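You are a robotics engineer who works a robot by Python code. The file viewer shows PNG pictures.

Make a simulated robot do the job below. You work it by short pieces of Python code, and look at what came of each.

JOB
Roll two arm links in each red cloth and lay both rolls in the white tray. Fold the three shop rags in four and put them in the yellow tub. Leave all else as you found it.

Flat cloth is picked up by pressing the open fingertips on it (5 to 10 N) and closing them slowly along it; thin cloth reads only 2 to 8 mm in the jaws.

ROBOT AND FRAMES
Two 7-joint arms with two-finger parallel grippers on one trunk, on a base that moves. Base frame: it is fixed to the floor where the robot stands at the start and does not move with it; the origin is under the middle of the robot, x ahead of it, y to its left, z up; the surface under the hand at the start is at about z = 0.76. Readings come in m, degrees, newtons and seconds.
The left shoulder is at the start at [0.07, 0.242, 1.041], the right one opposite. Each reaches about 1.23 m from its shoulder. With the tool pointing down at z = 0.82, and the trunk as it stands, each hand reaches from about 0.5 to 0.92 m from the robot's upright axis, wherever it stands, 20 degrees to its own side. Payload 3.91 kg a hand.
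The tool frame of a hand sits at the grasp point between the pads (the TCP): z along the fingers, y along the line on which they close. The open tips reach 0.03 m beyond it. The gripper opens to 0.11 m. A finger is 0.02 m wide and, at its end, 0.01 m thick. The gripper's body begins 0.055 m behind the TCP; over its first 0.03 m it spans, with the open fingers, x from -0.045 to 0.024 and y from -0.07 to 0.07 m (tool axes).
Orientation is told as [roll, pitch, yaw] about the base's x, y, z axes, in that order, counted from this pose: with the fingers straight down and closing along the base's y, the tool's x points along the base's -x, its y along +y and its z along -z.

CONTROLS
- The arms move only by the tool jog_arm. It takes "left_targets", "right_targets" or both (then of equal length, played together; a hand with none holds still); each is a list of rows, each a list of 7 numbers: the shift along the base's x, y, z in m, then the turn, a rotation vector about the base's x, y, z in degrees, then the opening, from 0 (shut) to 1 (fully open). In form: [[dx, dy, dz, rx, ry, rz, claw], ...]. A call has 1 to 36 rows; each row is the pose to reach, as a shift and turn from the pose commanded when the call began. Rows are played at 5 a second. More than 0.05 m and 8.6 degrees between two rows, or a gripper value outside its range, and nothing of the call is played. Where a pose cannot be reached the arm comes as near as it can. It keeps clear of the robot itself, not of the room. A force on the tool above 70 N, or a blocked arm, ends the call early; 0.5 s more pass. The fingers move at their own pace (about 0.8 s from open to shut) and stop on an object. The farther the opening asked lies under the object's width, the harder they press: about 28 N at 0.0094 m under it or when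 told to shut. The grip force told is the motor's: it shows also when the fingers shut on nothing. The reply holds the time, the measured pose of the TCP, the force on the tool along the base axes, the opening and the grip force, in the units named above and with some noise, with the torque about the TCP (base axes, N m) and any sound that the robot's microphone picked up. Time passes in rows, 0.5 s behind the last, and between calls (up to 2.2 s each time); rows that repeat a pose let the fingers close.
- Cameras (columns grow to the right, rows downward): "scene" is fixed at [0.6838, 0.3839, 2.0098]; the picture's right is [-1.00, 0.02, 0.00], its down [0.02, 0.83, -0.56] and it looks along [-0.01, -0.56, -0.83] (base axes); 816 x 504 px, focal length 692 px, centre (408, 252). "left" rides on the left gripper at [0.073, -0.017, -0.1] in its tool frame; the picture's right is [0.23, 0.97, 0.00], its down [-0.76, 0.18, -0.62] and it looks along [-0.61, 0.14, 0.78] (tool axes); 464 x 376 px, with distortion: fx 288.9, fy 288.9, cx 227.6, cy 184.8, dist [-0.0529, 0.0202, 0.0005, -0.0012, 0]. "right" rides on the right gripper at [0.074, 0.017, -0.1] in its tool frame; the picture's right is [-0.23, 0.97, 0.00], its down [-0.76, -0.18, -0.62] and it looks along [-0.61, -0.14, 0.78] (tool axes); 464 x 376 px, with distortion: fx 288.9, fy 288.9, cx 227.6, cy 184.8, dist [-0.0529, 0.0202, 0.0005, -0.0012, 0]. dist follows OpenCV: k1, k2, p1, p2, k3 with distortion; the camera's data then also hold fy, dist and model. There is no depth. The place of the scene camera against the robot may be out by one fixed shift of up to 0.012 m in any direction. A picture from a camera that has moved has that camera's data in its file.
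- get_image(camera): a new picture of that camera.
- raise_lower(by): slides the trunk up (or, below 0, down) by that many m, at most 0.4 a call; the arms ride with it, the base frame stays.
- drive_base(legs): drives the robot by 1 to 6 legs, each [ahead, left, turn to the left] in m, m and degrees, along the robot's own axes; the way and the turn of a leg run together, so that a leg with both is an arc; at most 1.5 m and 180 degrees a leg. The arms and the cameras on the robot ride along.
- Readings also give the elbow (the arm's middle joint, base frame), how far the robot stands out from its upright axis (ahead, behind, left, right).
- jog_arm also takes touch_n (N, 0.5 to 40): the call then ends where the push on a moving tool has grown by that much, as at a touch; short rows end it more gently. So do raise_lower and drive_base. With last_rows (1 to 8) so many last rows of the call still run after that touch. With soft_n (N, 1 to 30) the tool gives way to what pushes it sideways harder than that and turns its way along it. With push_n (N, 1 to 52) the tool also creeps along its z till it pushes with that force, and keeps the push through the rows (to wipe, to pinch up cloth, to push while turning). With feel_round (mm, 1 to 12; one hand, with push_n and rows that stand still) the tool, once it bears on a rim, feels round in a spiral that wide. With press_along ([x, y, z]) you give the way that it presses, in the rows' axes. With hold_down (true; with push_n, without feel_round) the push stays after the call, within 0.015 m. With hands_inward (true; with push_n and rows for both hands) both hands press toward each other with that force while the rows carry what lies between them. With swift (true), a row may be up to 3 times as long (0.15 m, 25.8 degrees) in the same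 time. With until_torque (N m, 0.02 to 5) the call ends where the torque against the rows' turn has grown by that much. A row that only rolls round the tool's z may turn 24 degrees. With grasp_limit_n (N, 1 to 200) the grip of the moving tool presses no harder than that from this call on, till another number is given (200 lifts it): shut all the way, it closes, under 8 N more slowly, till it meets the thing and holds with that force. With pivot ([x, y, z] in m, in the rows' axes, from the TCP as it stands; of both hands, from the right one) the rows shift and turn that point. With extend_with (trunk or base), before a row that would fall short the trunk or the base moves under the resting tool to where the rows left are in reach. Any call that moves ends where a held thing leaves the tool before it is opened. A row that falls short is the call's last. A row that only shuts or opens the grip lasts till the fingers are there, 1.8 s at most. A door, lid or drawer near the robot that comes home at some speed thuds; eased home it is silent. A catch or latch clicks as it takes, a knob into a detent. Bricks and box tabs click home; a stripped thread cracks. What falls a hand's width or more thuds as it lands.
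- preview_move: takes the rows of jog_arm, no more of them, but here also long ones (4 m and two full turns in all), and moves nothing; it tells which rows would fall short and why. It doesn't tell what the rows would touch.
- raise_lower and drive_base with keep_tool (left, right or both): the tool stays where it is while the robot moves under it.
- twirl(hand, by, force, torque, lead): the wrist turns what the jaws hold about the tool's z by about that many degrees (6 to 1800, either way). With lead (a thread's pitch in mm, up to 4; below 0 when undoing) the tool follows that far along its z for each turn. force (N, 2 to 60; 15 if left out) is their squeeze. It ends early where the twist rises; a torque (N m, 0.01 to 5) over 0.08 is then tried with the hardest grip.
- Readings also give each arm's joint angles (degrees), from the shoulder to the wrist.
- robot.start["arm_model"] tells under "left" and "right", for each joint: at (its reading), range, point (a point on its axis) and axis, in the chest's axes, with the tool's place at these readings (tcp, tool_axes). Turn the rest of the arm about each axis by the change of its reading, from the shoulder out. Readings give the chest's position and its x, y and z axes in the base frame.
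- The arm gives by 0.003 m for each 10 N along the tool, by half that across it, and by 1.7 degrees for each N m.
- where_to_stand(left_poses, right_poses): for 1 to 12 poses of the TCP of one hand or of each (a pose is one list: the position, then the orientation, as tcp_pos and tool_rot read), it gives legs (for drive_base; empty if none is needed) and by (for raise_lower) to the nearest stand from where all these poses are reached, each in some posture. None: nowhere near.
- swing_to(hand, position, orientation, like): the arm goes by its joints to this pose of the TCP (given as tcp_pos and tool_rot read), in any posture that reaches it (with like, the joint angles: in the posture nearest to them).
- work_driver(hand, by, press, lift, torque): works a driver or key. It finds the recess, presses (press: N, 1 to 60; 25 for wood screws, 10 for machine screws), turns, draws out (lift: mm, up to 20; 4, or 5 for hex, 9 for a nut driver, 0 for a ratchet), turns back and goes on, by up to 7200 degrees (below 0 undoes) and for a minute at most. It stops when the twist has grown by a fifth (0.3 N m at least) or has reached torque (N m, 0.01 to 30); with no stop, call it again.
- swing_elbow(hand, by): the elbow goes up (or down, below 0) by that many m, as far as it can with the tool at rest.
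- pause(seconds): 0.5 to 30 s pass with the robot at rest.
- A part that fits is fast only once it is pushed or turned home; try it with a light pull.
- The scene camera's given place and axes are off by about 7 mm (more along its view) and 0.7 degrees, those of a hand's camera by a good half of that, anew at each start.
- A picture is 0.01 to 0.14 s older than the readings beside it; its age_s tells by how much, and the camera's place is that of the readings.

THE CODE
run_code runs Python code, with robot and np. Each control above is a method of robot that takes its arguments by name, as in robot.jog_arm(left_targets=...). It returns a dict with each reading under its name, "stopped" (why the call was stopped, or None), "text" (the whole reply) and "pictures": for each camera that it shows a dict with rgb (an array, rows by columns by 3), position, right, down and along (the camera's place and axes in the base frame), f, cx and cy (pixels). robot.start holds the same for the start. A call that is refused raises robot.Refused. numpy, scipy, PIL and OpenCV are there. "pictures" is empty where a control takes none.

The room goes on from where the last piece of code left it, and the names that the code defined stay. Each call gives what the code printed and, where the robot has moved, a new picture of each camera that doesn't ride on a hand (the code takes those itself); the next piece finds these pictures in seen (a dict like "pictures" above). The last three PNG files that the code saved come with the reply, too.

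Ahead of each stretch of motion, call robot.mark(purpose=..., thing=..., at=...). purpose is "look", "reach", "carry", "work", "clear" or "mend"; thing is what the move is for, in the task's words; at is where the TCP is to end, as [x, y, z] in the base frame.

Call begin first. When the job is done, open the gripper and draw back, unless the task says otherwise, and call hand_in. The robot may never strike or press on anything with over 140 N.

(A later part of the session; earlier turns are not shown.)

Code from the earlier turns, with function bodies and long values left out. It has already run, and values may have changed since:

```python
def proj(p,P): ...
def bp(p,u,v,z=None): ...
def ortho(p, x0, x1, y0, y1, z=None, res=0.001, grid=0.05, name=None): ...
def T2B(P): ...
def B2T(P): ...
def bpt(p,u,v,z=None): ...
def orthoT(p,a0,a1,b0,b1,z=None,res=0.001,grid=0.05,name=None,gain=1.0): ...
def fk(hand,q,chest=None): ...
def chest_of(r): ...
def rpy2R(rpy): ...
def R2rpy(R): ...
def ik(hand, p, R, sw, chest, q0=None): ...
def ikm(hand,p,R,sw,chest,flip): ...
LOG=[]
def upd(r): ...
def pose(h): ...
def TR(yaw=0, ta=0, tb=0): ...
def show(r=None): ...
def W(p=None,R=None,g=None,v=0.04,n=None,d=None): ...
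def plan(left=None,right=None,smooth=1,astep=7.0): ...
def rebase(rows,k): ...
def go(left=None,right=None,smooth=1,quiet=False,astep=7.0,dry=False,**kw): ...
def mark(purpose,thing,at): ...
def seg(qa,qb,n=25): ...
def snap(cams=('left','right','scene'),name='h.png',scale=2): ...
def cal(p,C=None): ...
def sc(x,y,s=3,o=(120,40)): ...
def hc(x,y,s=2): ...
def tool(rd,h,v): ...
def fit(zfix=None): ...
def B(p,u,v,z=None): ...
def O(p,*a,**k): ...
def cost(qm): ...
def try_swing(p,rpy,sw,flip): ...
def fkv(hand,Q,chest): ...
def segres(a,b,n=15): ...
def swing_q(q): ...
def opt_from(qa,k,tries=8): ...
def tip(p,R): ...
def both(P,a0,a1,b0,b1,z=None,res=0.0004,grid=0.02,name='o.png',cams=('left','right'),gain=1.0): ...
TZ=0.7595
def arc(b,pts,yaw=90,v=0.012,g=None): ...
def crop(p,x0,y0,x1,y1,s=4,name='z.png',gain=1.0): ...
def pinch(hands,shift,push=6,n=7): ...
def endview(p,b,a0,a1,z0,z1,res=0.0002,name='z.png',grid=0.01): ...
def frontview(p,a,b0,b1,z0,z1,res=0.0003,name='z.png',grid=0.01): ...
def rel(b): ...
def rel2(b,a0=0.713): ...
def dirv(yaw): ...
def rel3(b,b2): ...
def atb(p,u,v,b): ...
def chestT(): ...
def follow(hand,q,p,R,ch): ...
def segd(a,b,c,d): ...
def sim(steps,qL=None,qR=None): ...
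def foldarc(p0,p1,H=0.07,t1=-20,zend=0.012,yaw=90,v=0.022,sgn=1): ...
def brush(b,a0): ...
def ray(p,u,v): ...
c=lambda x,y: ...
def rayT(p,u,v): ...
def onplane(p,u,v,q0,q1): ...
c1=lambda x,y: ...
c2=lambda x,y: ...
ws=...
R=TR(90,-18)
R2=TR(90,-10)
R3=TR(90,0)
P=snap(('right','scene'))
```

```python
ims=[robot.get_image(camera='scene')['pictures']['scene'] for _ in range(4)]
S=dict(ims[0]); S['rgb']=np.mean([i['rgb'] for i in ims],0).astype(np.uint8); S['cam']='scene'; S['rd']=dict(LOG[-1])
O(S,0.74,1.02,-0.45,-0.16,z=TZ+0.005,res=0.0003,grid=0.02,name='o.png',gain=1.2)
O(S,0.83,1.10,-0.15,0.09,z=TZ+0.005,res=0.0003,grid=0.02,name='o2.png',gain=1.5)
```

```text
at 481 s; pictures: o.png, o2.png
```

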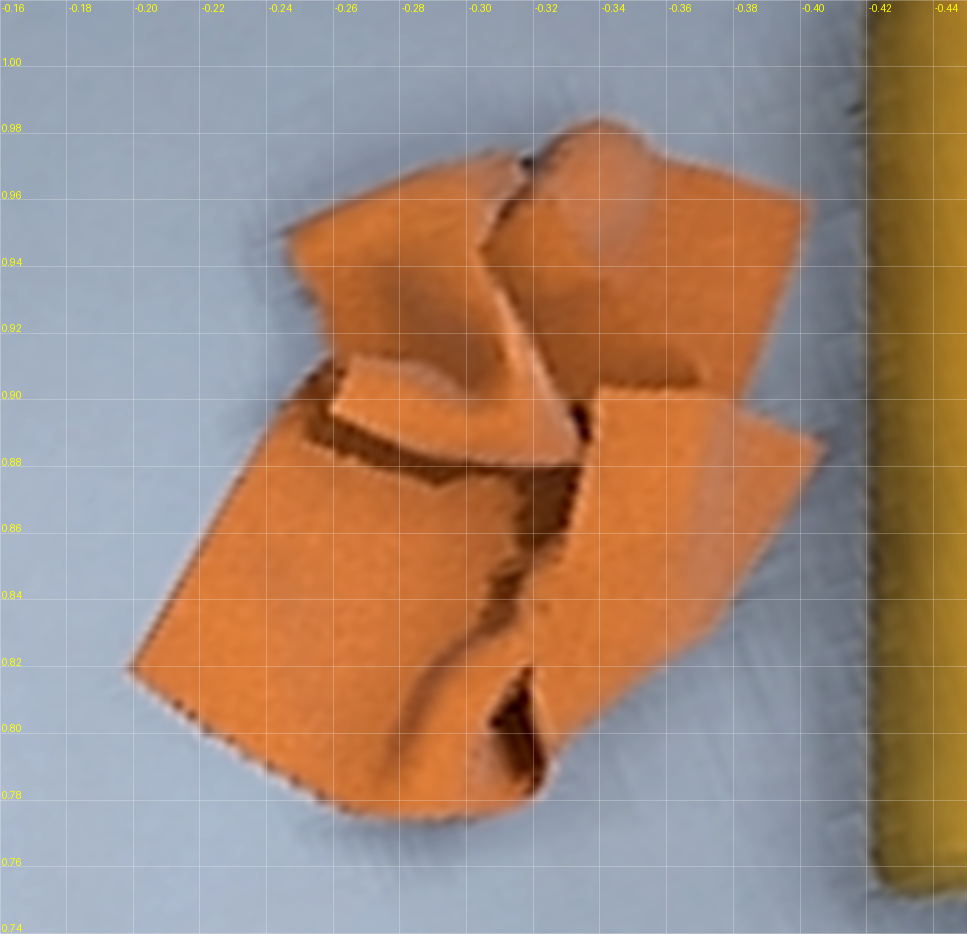

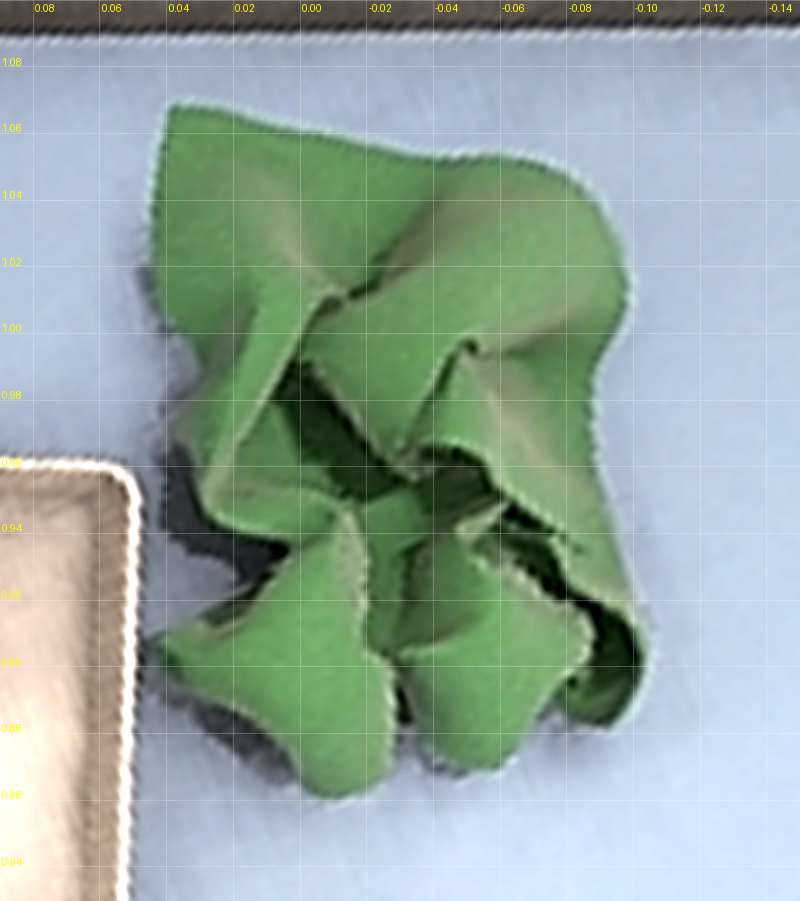

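```python
sim([(([0.80,-0.185,0.87],TR(61)),([0.87,-0.385,0.94],TR(100))),(([0.83,-0.225,0.79],TR(61)),([0.87,-0.385,0.94],TR(100))),(None,([0.87,-0.385,0.80],TR(140)))])
mark('reach','orange rag: near corners',[0.83,-0.225,0.795])
r=go(left=[W([0.74,0.0,0.89],TR(75),v=0.045),W([0.805,-0.175,0.875],TR(61),g=0.034,v=0.04)],right=[W([0.90,-0.48,0.92],TR(93),v=0.02),W([0.875,-0.39,0.945],TR(100),g=0.034,v=0.03)])
P=snap()
both(P,0.74,1.02,-0.45,-0.16,z=TZ+0.005,res=0.0004,grid=0.02,name='o.png',gain=0.9)
```

```text
L [ 0.8   -0.185  0.87 ] [  80   -7  -90   62 -100   87  -49] el [0.59 0.27 1.09] | R [ 0.87  -0.385  0.94 ] [ 67  54 -60  79  75 -98 -79] el [ 0.39 -0.53  1.07] minb -0.529 | d 0.212
L [ 0.83  -0.225  0.79 ] [  75  -16  -92   45 -101   82  -57] el [0.56 0.19 1.06] | R [ 0.87  -0.385  0.94 ] [ 67  54 -60  79  75 -98 -79] el [ 0.39 -0.53  1.07] minb -0.528 | d 0.165
L [ 0.83  -0.225  0.79 ] [  75  -16  -92   45 -101   82  -57] el [0.56 0.19 1.06] | R [ 0.87  -0.385  0.8  ] [  61   52  -65   75   73  -87 -120] el [ 0.39 -0.52  1.03] minb -0.528 | d 0.165
t 483.9 stopped: None | sound: []
  L [0.805, -0.1746, 0.8739] rpy [ 0.   0.4 61.4] F [-0.2  0.2 -0.4] w 0.0333 gf 0.1 el [0.6  0.29 1.1 ] q [  80   -5  -89   66 -100   87  -48]
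  R [0.8749, -0.3894, 0.9447] rpy [-0.4  0.2 99.6] F [1.2 0.6 0.1] w 0.033 gf 0.2 el [ 0.39 -0.53  1.08] q [ 68  55 -60  81  75 -98 -78]
at 484 s; pictures: scene, h.png, o.png
```

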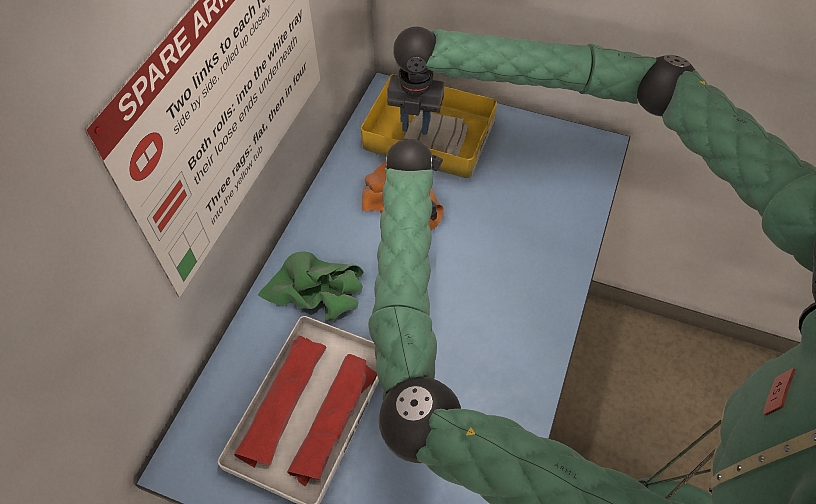

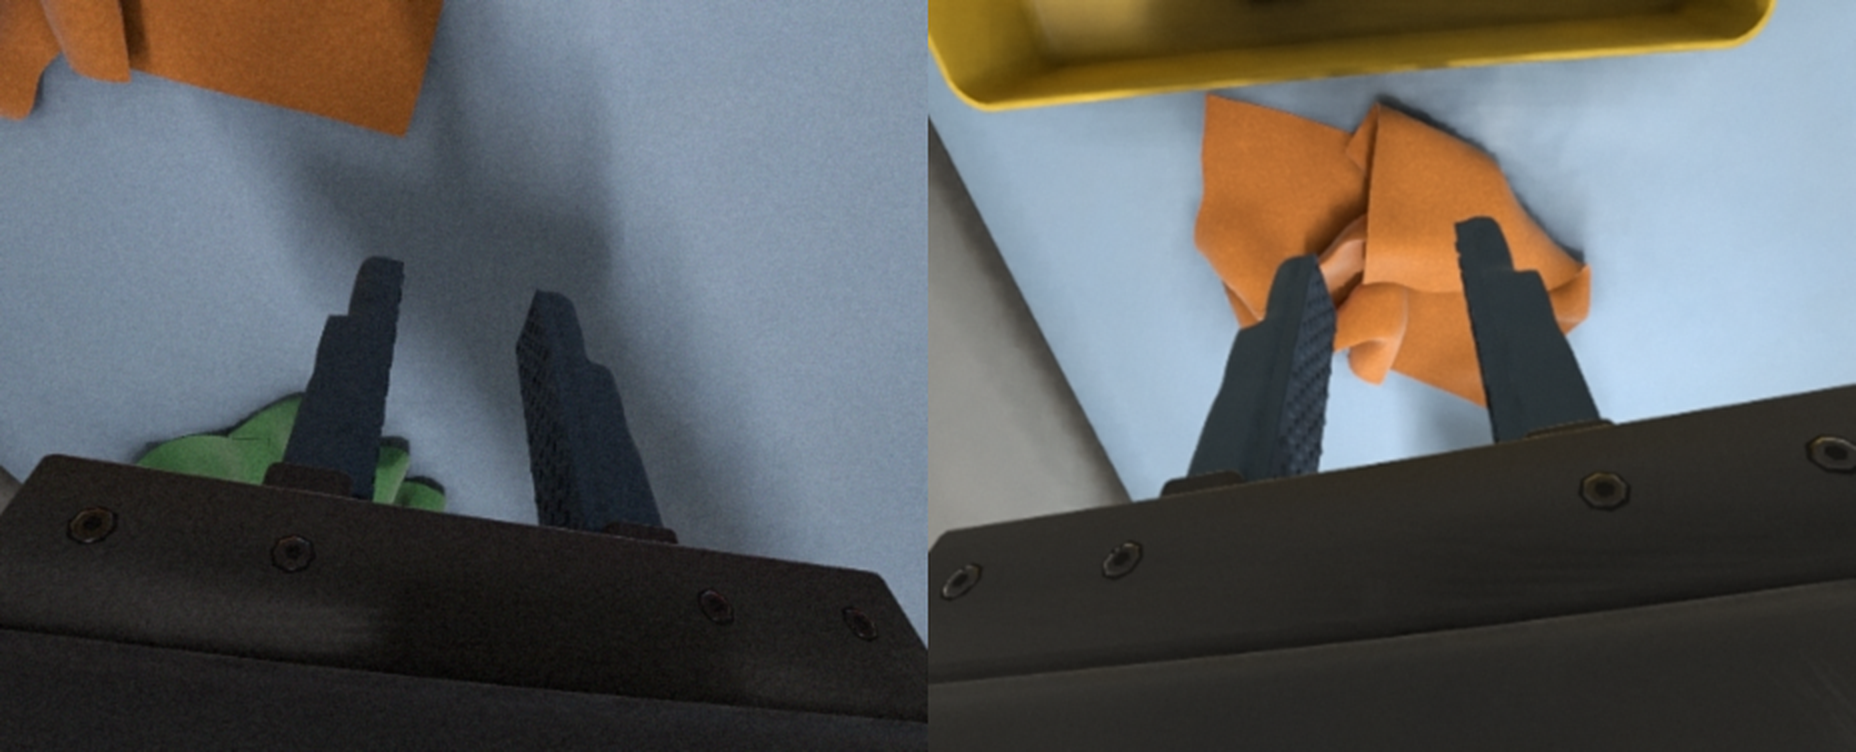

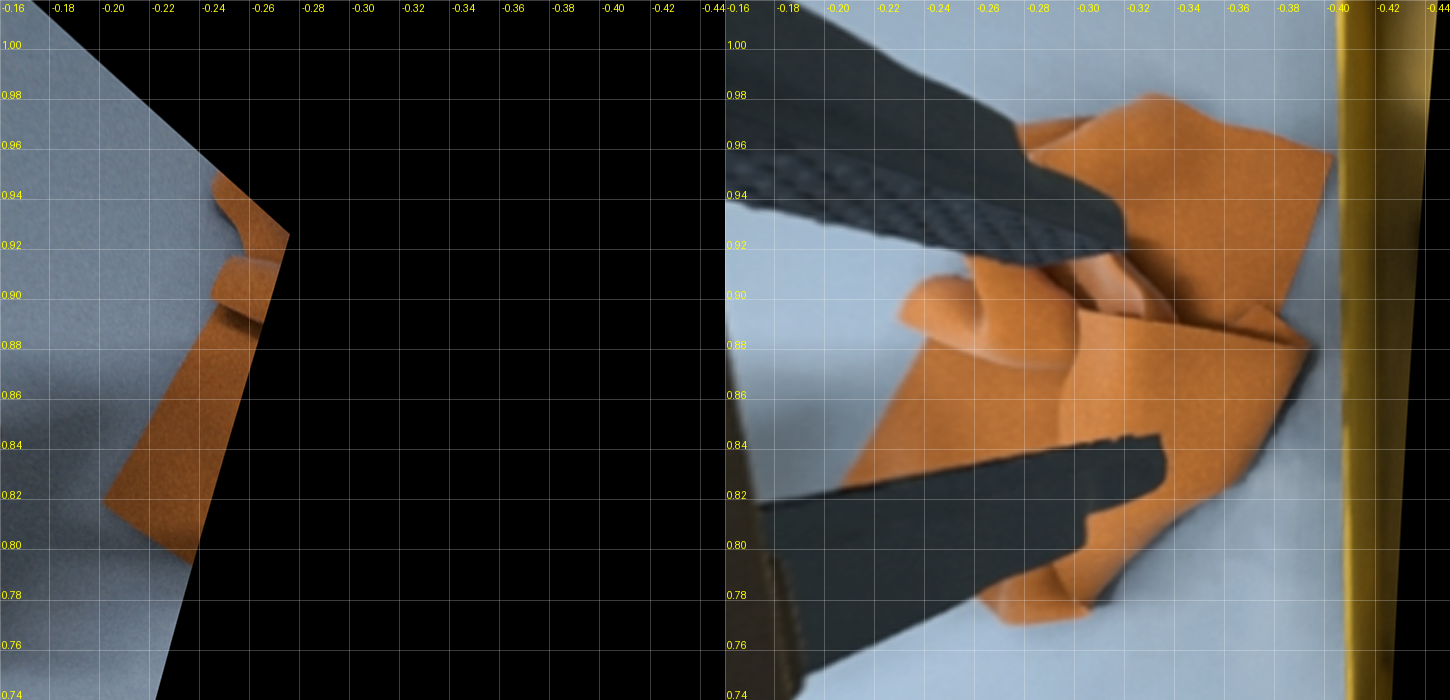

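```python
ims=[robot.get_image(camera='right')['pictures']['right'] for _ in range(4)]
Q=dict(P['right']); Q['rgb']=np.mean([i['rgb'] for i in ims],0).astype(np.uint8)
crop(Q,125,35,345,215,s=6,name='z.png')
crop(S,355,150,455,250,s=10,name='z2.png',gain=1.2)
```

```text
at 484 s; pictures: z.png, z2.png
```

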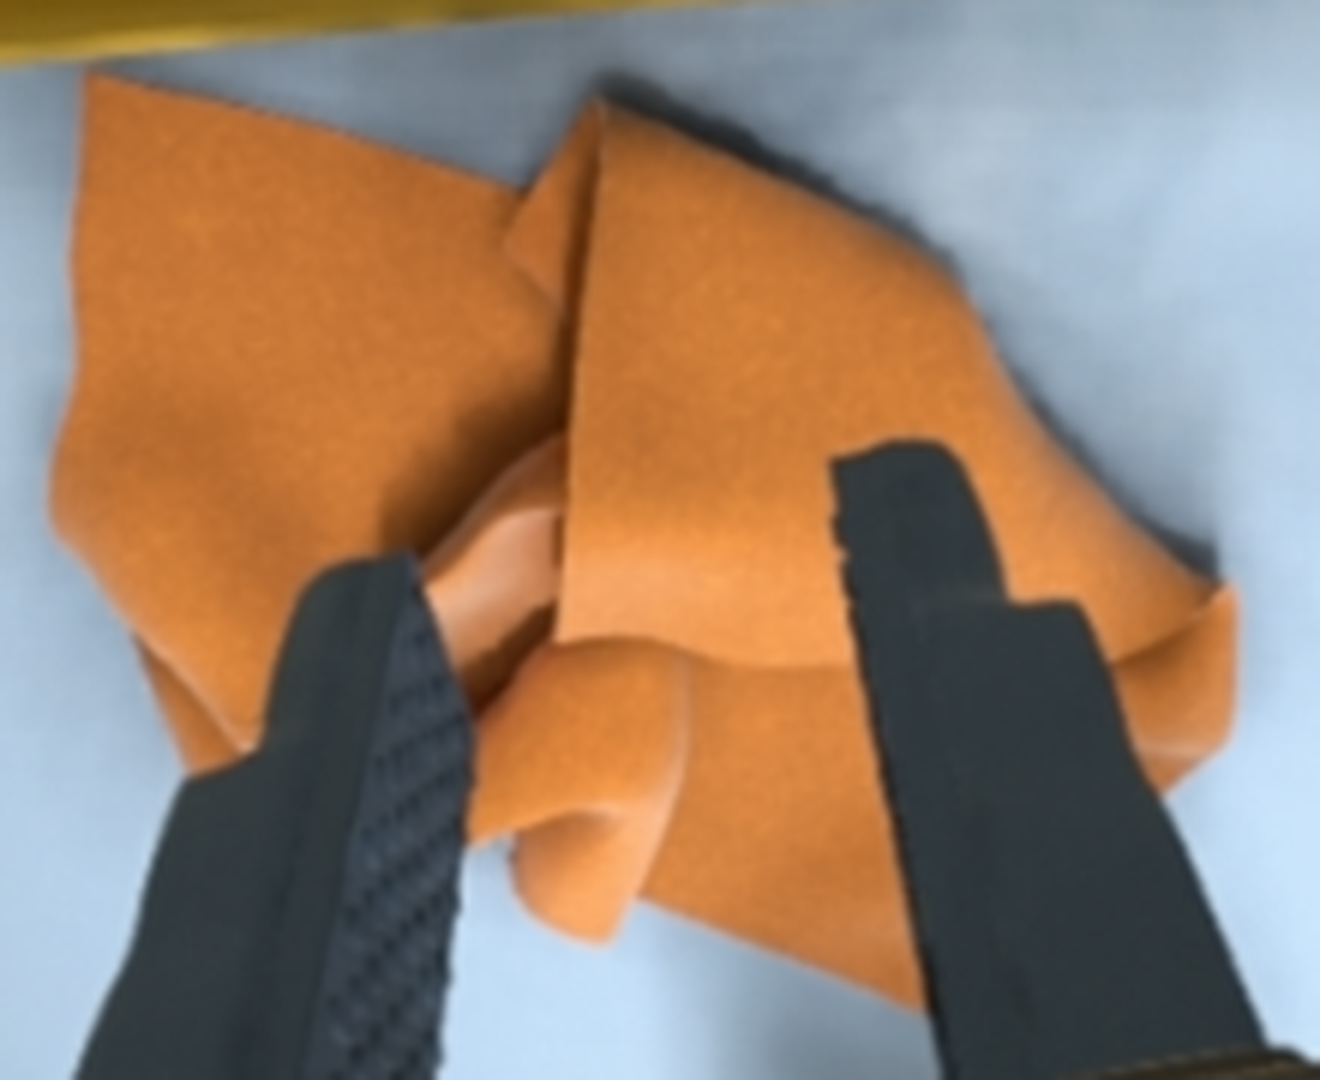

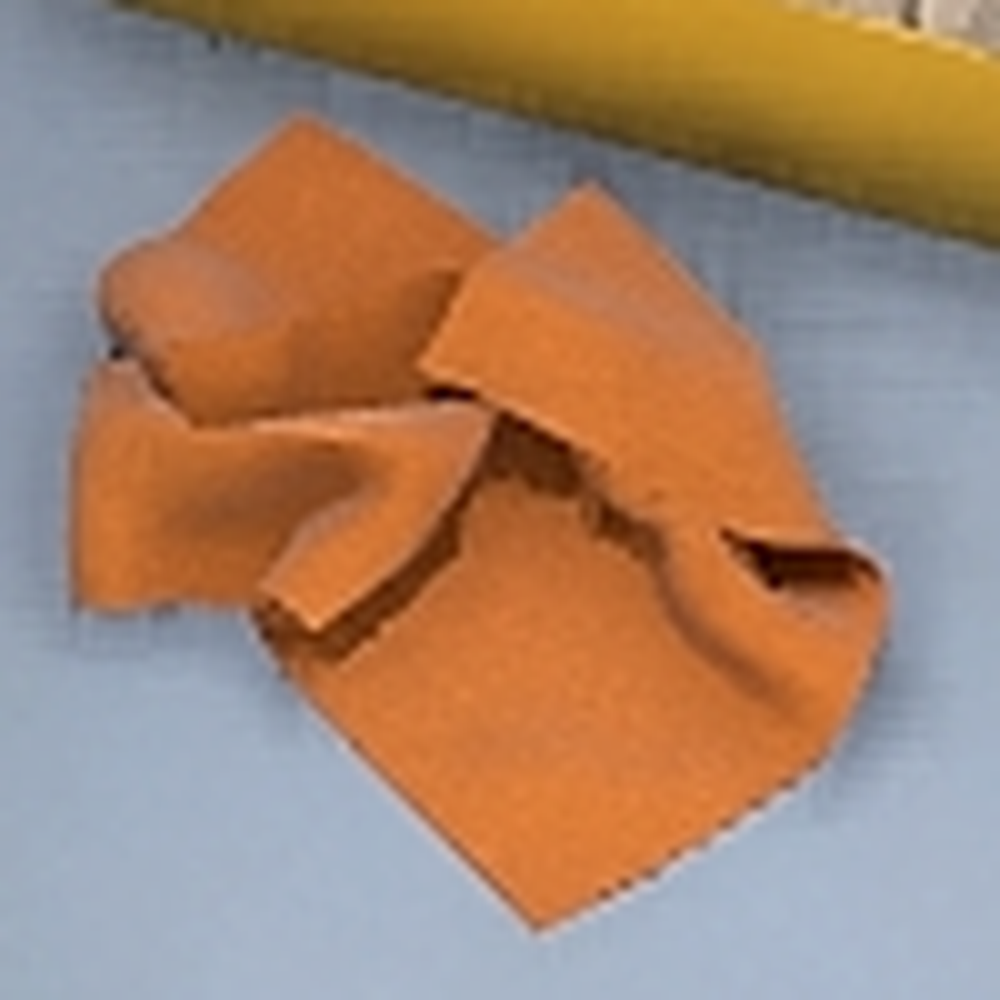

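```python
def tri(*obs):
    A=np.zeros((3,3)); y=np.zeros(3); rs=[]
    for p,u,v in obs:
        o,d=rayT(p,u,v); M=np.eye(3)-np.outer(d,d); A+=M; y+=M@o; rs.append((M,o))
    x=np.linalg.solve(A,y); e=max(np.linalg.norm(M@(x-o)) for M,o in rs); return np.r_[x[0],x[1],x[2]-TZ].round(4),round(e,4)
q=lambda x,y:(Q,125+(x+.5)/6-.5,35+(y+.5)/6-.5); s_=lambda x,y:(S,355+(x+.5)/10-.5,150+(y+.5)/10-.5)
print('NR',tri(q(558,640),s_(418,362)))
print('FR',tri(q(88,72),s_(303,112)))
print('fold pt',tri(q(600,100),s_(590,182)))
print('NL',tri((P['left'],*hc(405,135)),s_(540,935)),B(P['left'],*hc(405,135),TZ+0.0015))
print('near edge',B(P['left'],*hc(441,5),TZ+0.0015),'left edge',B(P['left'],*hc(135,70),TZ+0.0015))
print('FL',tri((P['left'],*hc(28,119)),s_(72,608)))
for h in ('left','right'): print(h,[j['range'] for j in (robot.start['arm_model'][h]['joints'] if 'joints' in robot.start['arm_model'][h] else robot.start['arm_model'][h])])
```

```text
NR (array([ 0.894, -0.318,  0.035]), np.float64(0.0005))
FR (array([ 0.958, -0.403,  0.005]), np.float64(0.0004))
fold pt (array([ 0.881, -0.397,  0.018]), np.float64(0.0006))
NL (array([ 0.819, -0.2  ,  0.002]), np.float64(0.0)) [ 0.819 -0.2    0.761]
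near edge [ 0.795 -0.235  0.761] left edge [ 0.899 -0.246  0.761]
FL (array([ 0.949, -0.245,  0.002]), np.float64(0.0032))
Traceback (most recent call last):
  File "code143", line 13, in <module>
    for h in ('left','right'): print(h,[j['range'] for j in (robot.start['arm_model'][h]['joints'] if 'joints' in robot.start['arm_model'][h] else robot.start['arm_model'][h])])
                                        ~^^^^^^^^^
TypeError: string indices must be integers, not 'str'
at 484 s; pictures: none, as the robot has not moved
```

```python
m=robot.start['arm_model']
for h in ('left','right'): print(h,m[h]['range'] if 'range' in m[h] else m[h].keys())
for y in (13,193): sim([(([0.826,-0.232,0.79],TR((61+y)/2)),None),(([0.826,-0.232,0.79],TR(y)),None)])
```

```text
left [[-66.0, 170.0], [-23.0, 147.0], [-147.0, 147.0], [2.0, 144.0], [-164.0, 164.0], [-115.0, 115.0], [-172.0, 172.0]]
right [[-66.0, 170.0], [-23.0, 147.0], [-147.0, 147.0], [2.0, 144.0], [-164.0, 164.0], [-115.0, 115.0], [-172.0, 172.0]]
L [ 0.826 -0.232  0.79 ] [  76  -16  -93   45 -101   81  -81] el [0.57 0.19 1.06] | R [ 0.867 -0.386  0.955] [ 68  55 -60  81  75 -98 -78] el [ 0.39 -0.54  1.07] minb 1.000 | d 0.159
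L [ 0.826 -0.232  0.79 ] [  76  -16  -93   45 -100   81 -104] el [0.57 0.19 1.07] | R [ 0.867 -0.386  0.955] [ 68  55 -60  81  75 -98 -78] el [ 0.39 -0.54  1.07] minb 1.000 | d 0.159
L [ 0.826 -0.232  0.79 ] [  74  -16  -89   45 -105   83    9] el [0.56 0.19 1.05] | R [ 0.867 -0.386  0.955] [ 68  55 -60  81  75 -98 -78] el [ 0.39 -0.54  1.07] minb 1.000 | d 0.159
L [ 0.826 -0.232  0.79 ] [  72  -16  -85   45 -109   85   75] el [0.56 0.19 1.04] | R [ 0.867 -0.386  0.955] [ 68  55 -60  81  75 -98 -78] el [ 0.39 -0.54  1.07] minb 1.000 | d 0.159
at 484 s; pictures: none, as the robot has not moved
```

```python
cNL=np.array([0.819,-0.200,0]); yw=13.6; u=dirv(yw); pc=cNL+0.034*u
r=go(left=[W([pc[0]-0.003,pc[1]+0.008,0.825],TR(yw),g=0.040,v=0.02),W([pc[0],pc[1],0.80],v=0.012),W([pc[0],pc[1],0.7932],v=0.005)],quiet=True)
show()
P=snap(('left',))
mark('work','orange rag: pinch the corner',[pc[0],pc[1],0.79])
r=pinch(['left'],0.012*u,push=7,n=10)
P2=snap(('left','right'),name='h2.png')
```

```text
t 486.7 stopped: None | sound: []
  L [0.8276, -0.2336, 0.7936] rpy [ 0.1  0.1 13.7] F [-0.5 -0.  -0.3] w 0.0393 gf 0.1 el [0.57 0.2  1.07] q [  77  -15  -94   48  -99   81 -102]
  R [0.8746, -0.3898, 0.9447] rpy [-0.4  0.2 99.6] F [1.  0.3 0. ] w 0.033 gf 0.0 el [ 0.39 -0.53  1.08] q [ 68  55 -60  81  75 -98 -78]
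t 490.1 stopped: None | sound: []
  L [0.8307, -0.2453, 0.7922] rpy [ 0.3 -0.1 13.7] F [-0.6  1.7  7.2] w 0.003 gf 5.5 el [0.56 0.18 1.07] q [  77  -17  -94   44  -99   81 -104]
  R [0.8744, -0.3898, 0.9449] rpy [-0.4  0.2 99.6] F [0.9 0.5 0.2] w 0.033 gf 0.1 el [ 0.39 -0.53  1.08] q [ 68  55 -60  81  75 -98 -78]
at 490 s; pictures: scene, h.png, h2.png
```

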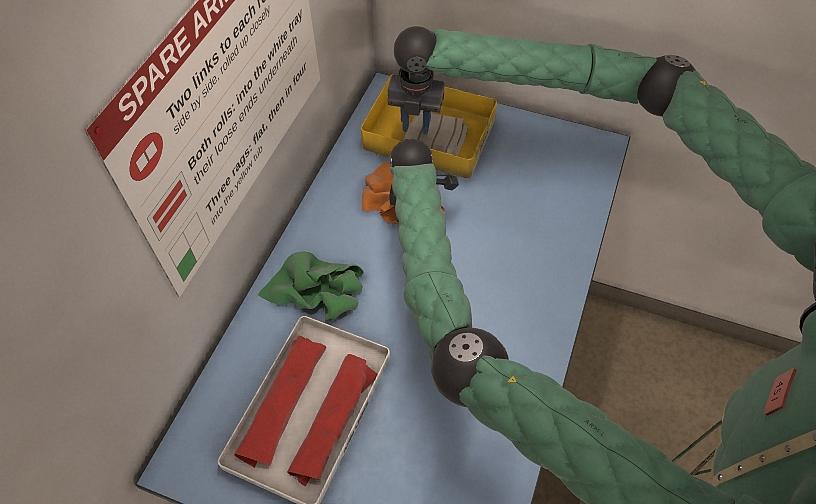

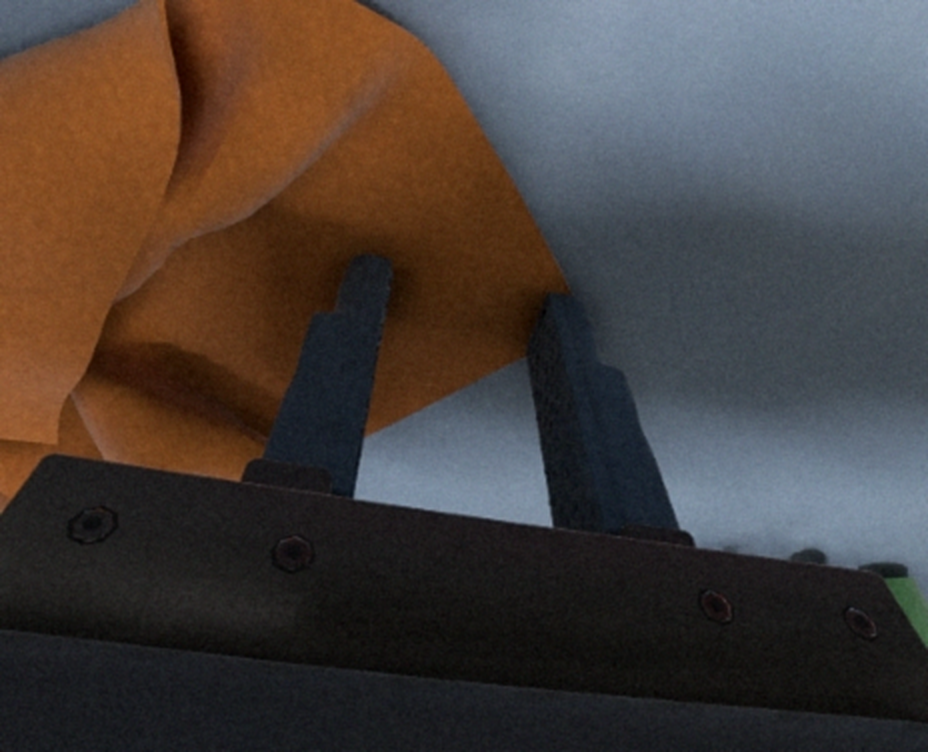

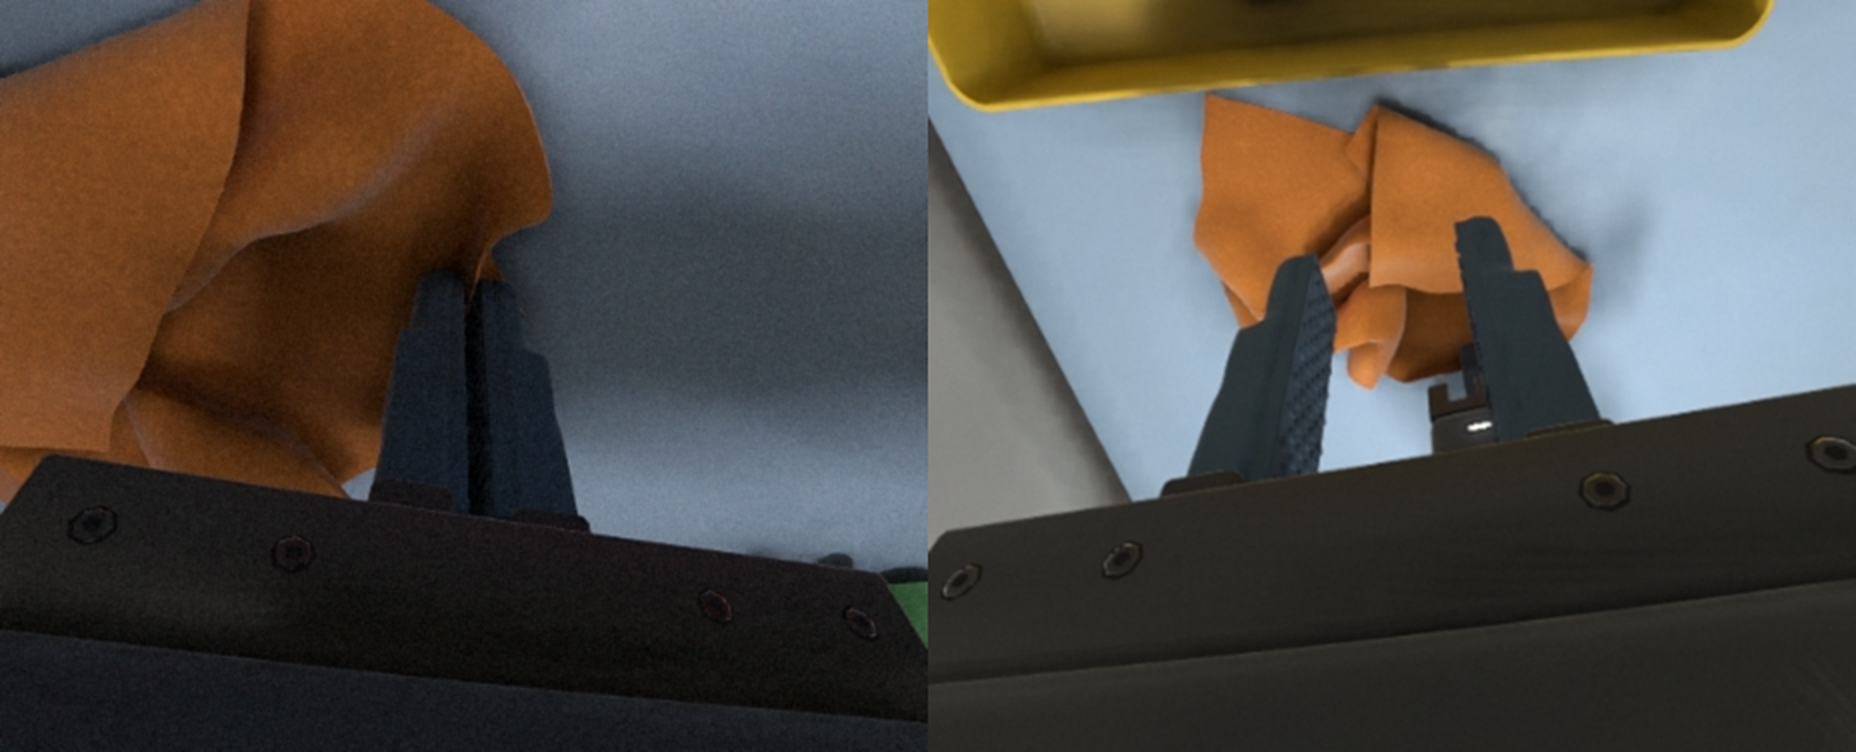

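```python
mark('work','orange rag: pull it out by a corner',[0.69,-0.02,0.798])
left=[W([0.822,-0.235,0.798],TR(16),v=0.005),W([0.755,-0.16,0.799],TR(30),v=0.014),W([0.705,-0.08,0.799],TR(22),v=0.016),W([0.69,-0.02,0.798],TR(10),v=0.014)]
right=[W(),W([0.865,-0.36,0.94],TR(104)),W([0.85,-0.29,0.925],TR(110)),W([0.835,-0.245,0.91],TR(115),g=0.04)]
r=go(left=left,right=right,grasp_limit_n=20)
P=snap()
both(P,0.62,0.98,-0.34,0.04,z=TZ+0.005,res=0.0005,grid=0.02,name='o.png',gain=0.9,cams=('scene','right'))
```

```text
t 495.2 stopped: None | sound: []
  L [0.6892, -0.0202, 0.7957] rpy [-0.1 -0.2  9.9] F [-0.3 -0.1 -0.4] w 0.0026 gf 17.3 el [0.59 0.47 1.08] q [  79   14  -98   96 -103   81  -86]
  R [0.8347, -0.2449, 0.9095] rpy [  0.4  -0.1 115.1] F [0.8 0.3 0.3] w 0.0399 gf 0.0 el [ 0.41 -0.51  1.05] q [ 65  51 -62  93  74 -98 -78]
at 495 s; pictures: scene, h.png, o.png
```

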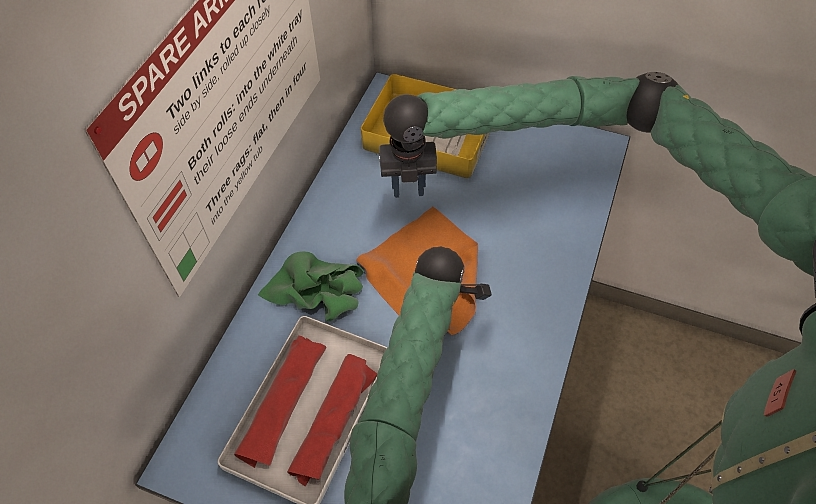

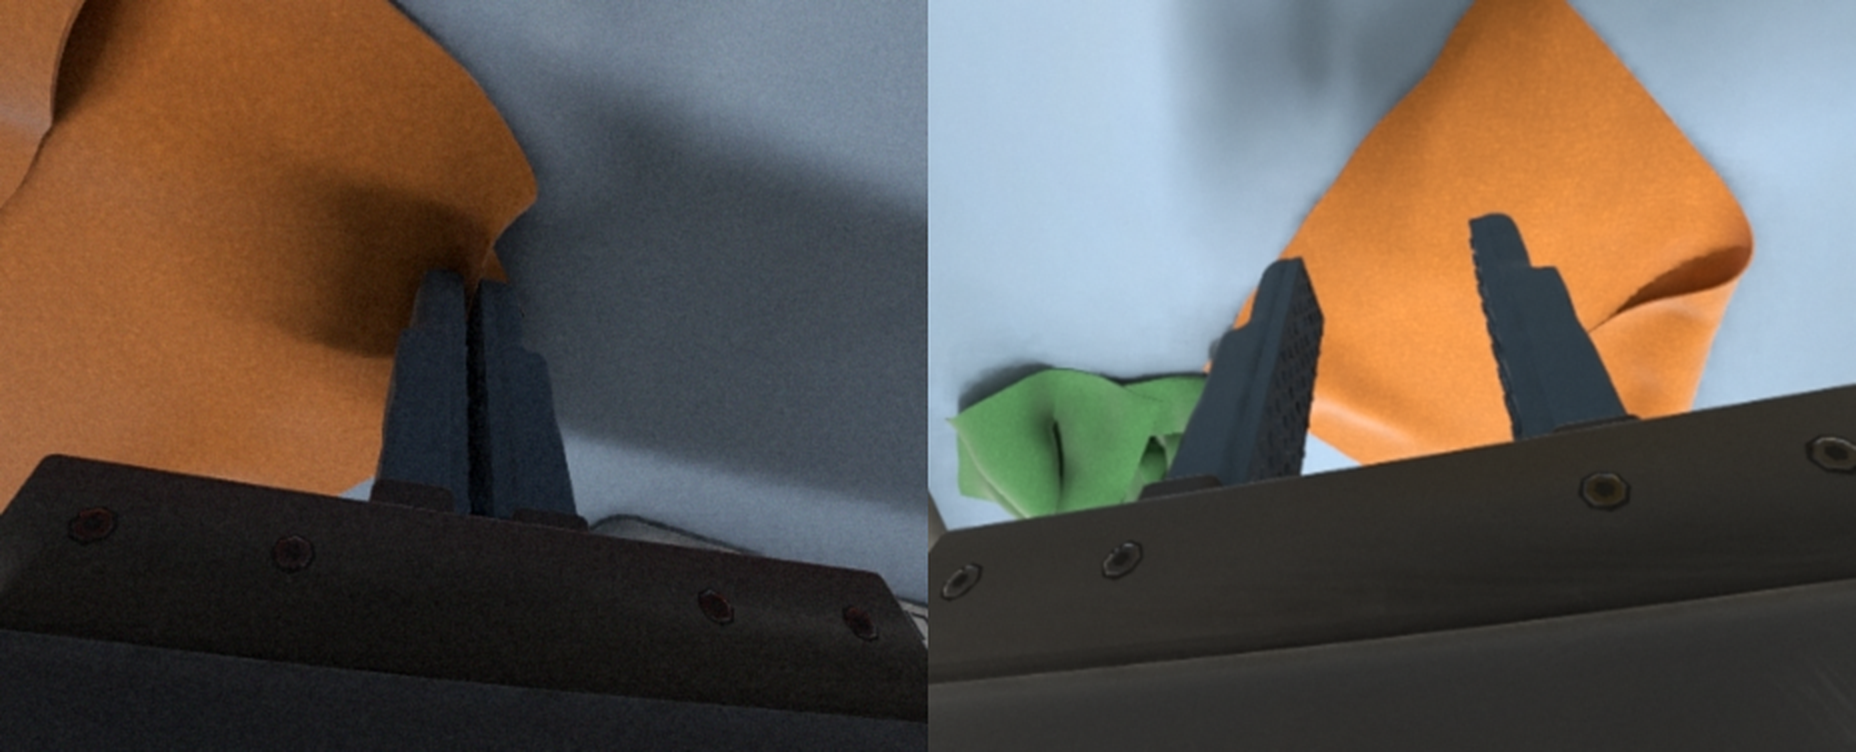

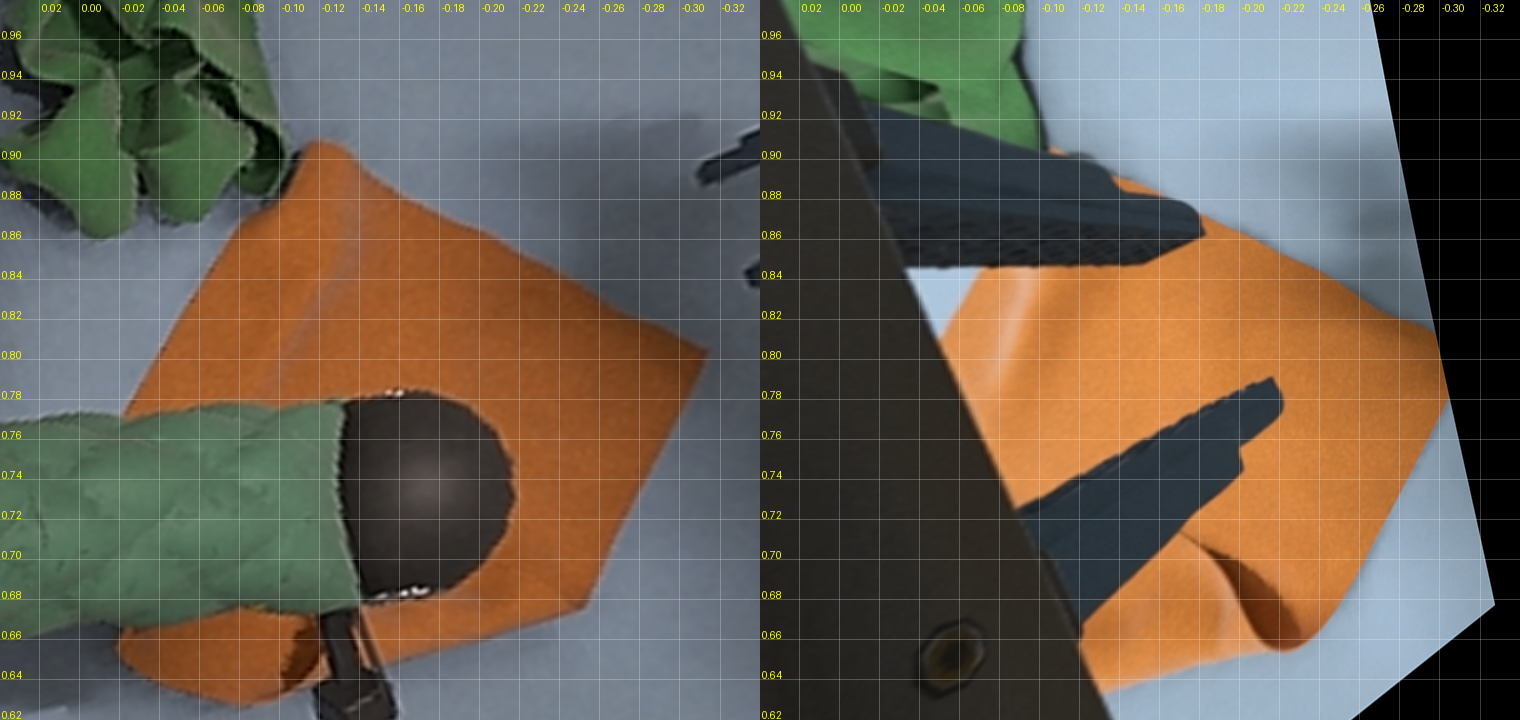

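```python
sim([(([0.625,-0.005,0.797],TR(15)),([0.825,-0.135,0.875],TR(106))),(None,([0.81,-0.125,0.79],TR(106)))])
left=[W([0.66,-0.013,0.797],TR(12),v=0.01),W([0.625,-0.005,0.797],TR(15),v=0.01)]
right=[W([0.83,-0.19,0.895],TR(110)),W([0.825,-0.135,0.875],TR(106))]
r=go(left=left,right=right)
P=snap(('right','scene'))
both(P,0.56,0.92,-0.34,0.04,z=TZ+0.003,res=0.0005,grid=0.02,name='o.png',gain=0.9,cams=('scene','right'))
```

```text
L [ 0.625 -0.005  0.797] [  78   16  -98  104 -105   81  -75] el [0.59 0.49 1.07] | R [ 0.825 -0.135  0.875] [ 63  43 -64  94  71 -97 -61] el [ 0.45 -0.46  1.01] minb -0.503 | d 0.239
L [ 0.625 -0.005  0.797] [  78   16  -98  104 -105   81  -75] el [0.59 0.49 1.07] | R [ 0.81  -0.125  0.79 ] [ 58  43 -66  93  67 -92 -61] el [ 0.43 -0.45  0.98] minb -0.459 | d 0.212
t 497.2 stopped: None | sound: []
  L [0.6251, -0.0044, 0.7976] rpy [ 0.   0.1 14.7] F [-0.2 -0.1 -0.3] w 0.0026 gf 17.5 el [0.59 0.49 1.07] q [  78   16  -98  105 -105   82  -74]
  R [0.8251, -0.135, 0.8755] rpy [ -0.1  -0.3 106.4] F [1.  0.5 0.1] w 0.0399 gf 0.1 el [ 0.44 -0.46  1.02] q [ 63  44 -64  96  71 -98 -61]
at 497 s; pictures: scene, h.png, o.png
```

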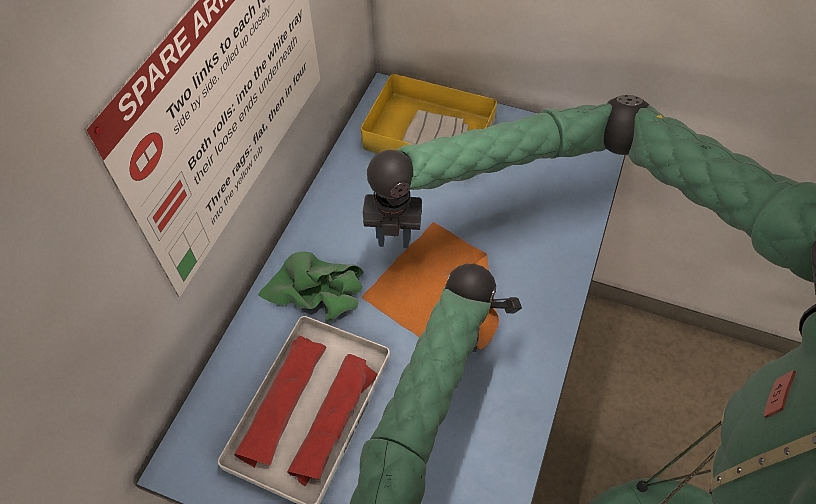

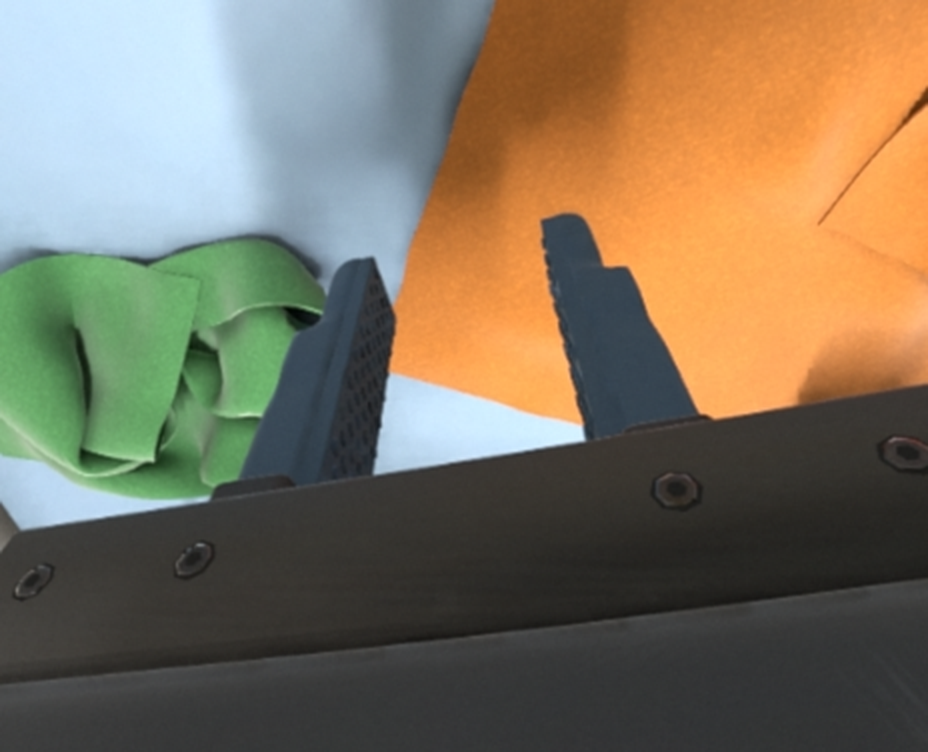

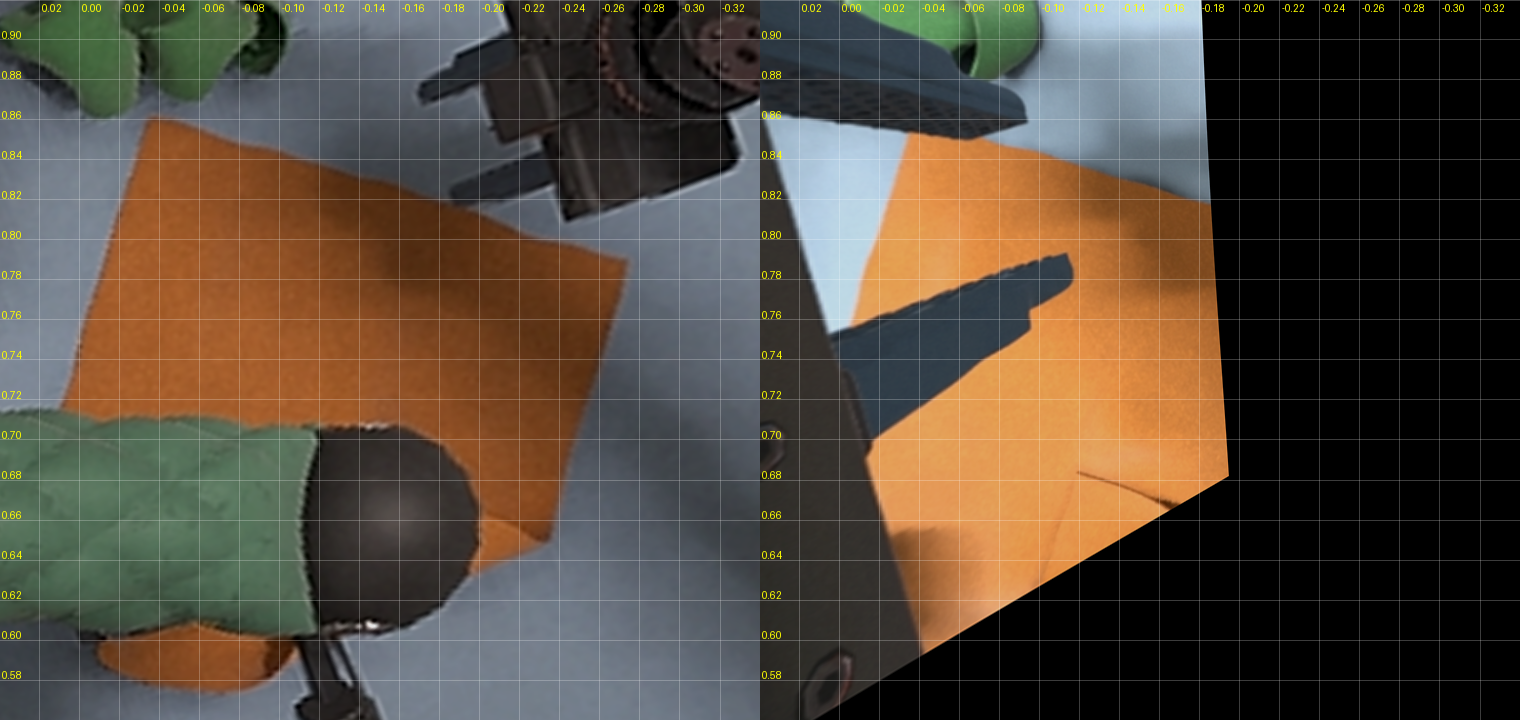

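```python
pc=np.array([0.838,-0.0556]); Rp=TR(163.7)
sim([(None,([*pc,0.83],Rp)),(None,([*pc,0.79],Rp)),
 (([0.68,0.01,0.92],TR(-10,10)),([0.81,-0.14,0.92],TR(130,10))),
 (([0.78,0.0,1.075],TR(-45,25)),([0.78,-0.195,1.075],TR(90,25))),
 (([0.62,0.0,0.90],TR(-45,15)),([0.62,-0.195,0.90],TR(90,15))),
 (([0.50,0.0,0.80],TR(-45,10)),([0.50,-0.195,0.80],TR(90,10))),
 (([0.70,0.0,0.80],TR(-45,0)),([0.70,-0.195,0.80],TR(90,0)))])
```

```text
L [ 0.618 -0.003  0.804] [  78   16  -98  105 -105   82  -74] el [0.59 0.49 1.07] | R [ 0.838 -0.056  0.83 ] [  65   37  -72   90   71  -93 -114] el [ 0.49 -0.41  1.01] minb -0.460 | d 0.196
L [ 0.618 -0.003  0.804] [  78   16  -98  105 -105   82  -74] el [0.59 0.49 1.07] | R [ 0.838 -0.056  0.79 ] [  63   37  -73   89   69  -90 -115] el [ 0.48 -0.41  0.99] minb -0.410 | d 0.193
L [0.68 0.01 0.92] [  88   18  -97  106 -104   83 -100] el [0.6  0.5  1.17] | R [ 0.81 -0.14  0.92] [ 65  48 -65 102  67 -93 -82] el [ 0.43 -0.49  1.04] minb -0.491 | d 0.197
L [0.78  0.    1.075] [ 100   16  -96   99 -106   83 -140] el [0.59 0.49 1.28] | R [ 0.78  -0.195  1.075] [ 67  56 -54 113  65 -94 -42] el [ 0.38 -0.54  1.08] minb -0.542 | d 0.195
L [0.62 0.   0.9 ] [  90   16 -102  114 -110   82 -125] el [0.6  0.49 1.18] | R [ 0.62  -0.195  0.9  ] [ 51  67 -59 129  63 -87 -33] el [ 0.27 -0.59  1.05] minb -0.595 | d 0.195
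L [0.5 0.  0.8] [  82   14 -107  121 -116   81 -113] el [0.6  0.47 1.1 ] | R [ 0.5   -0.195  0.8  ] [ 40  73 -65 137  55 -80 -27] el [ 0.21 -0.62  1.05] minb -0.617 | d 0.195
L [0.7 0.  0.8] [  82   15 -102   95  -99   77 -143] el [0.6  0.48 1.11] | R [ 0.7   -0.195  0.8  ] [ 51  56 -63 109  69 -91 -42] el [ 0.34 -0.54  1.  ] minb -0.612 | d 0.195
at 497 s; pictures: none, as the robot has not moved
```

```python
mark('reach','orange rag: second corner',[0.838,-0.0556,0.793])
r=go(right=[W([0.834,-0.065,0.83],Rp,g=0.036,v=0.02),W([*pc,0.80],v=0.012),W([*pc,0.7932],v=0.005)],quiet=True)
P=snap(('right',))
mark('work','orange rag: pinch the second corner',[0.835,-0.065,0.79])
r=pinch(['right'],0.010*dirv(-16.3),push=7,n=9)
P2=snap(('left','right'),name='h2.png')
```

```text
t 509.9 stopped: None | sound: []
  L [0.625, -0.0043, 0.7973] rpy [-0.2  0.1 15. ] F [-0.1  0.1 -0.3] w 0.0026 gf 17.1 el [0.59 0.49 1.07] q [  78   16  -98  105 -105   82  -74]
  R [0.8354, -0.0644, 0.7923] rpy [ -0.5   0.1 163.5] F [0.6 1.8 6.3] w 0.002 gf 16.0 el [ 0.47 -0.42  1.  ] q [  63   38  -72   91   69  -90 -114]
at 510 s; pictures: scene, h.png, h2.png
```

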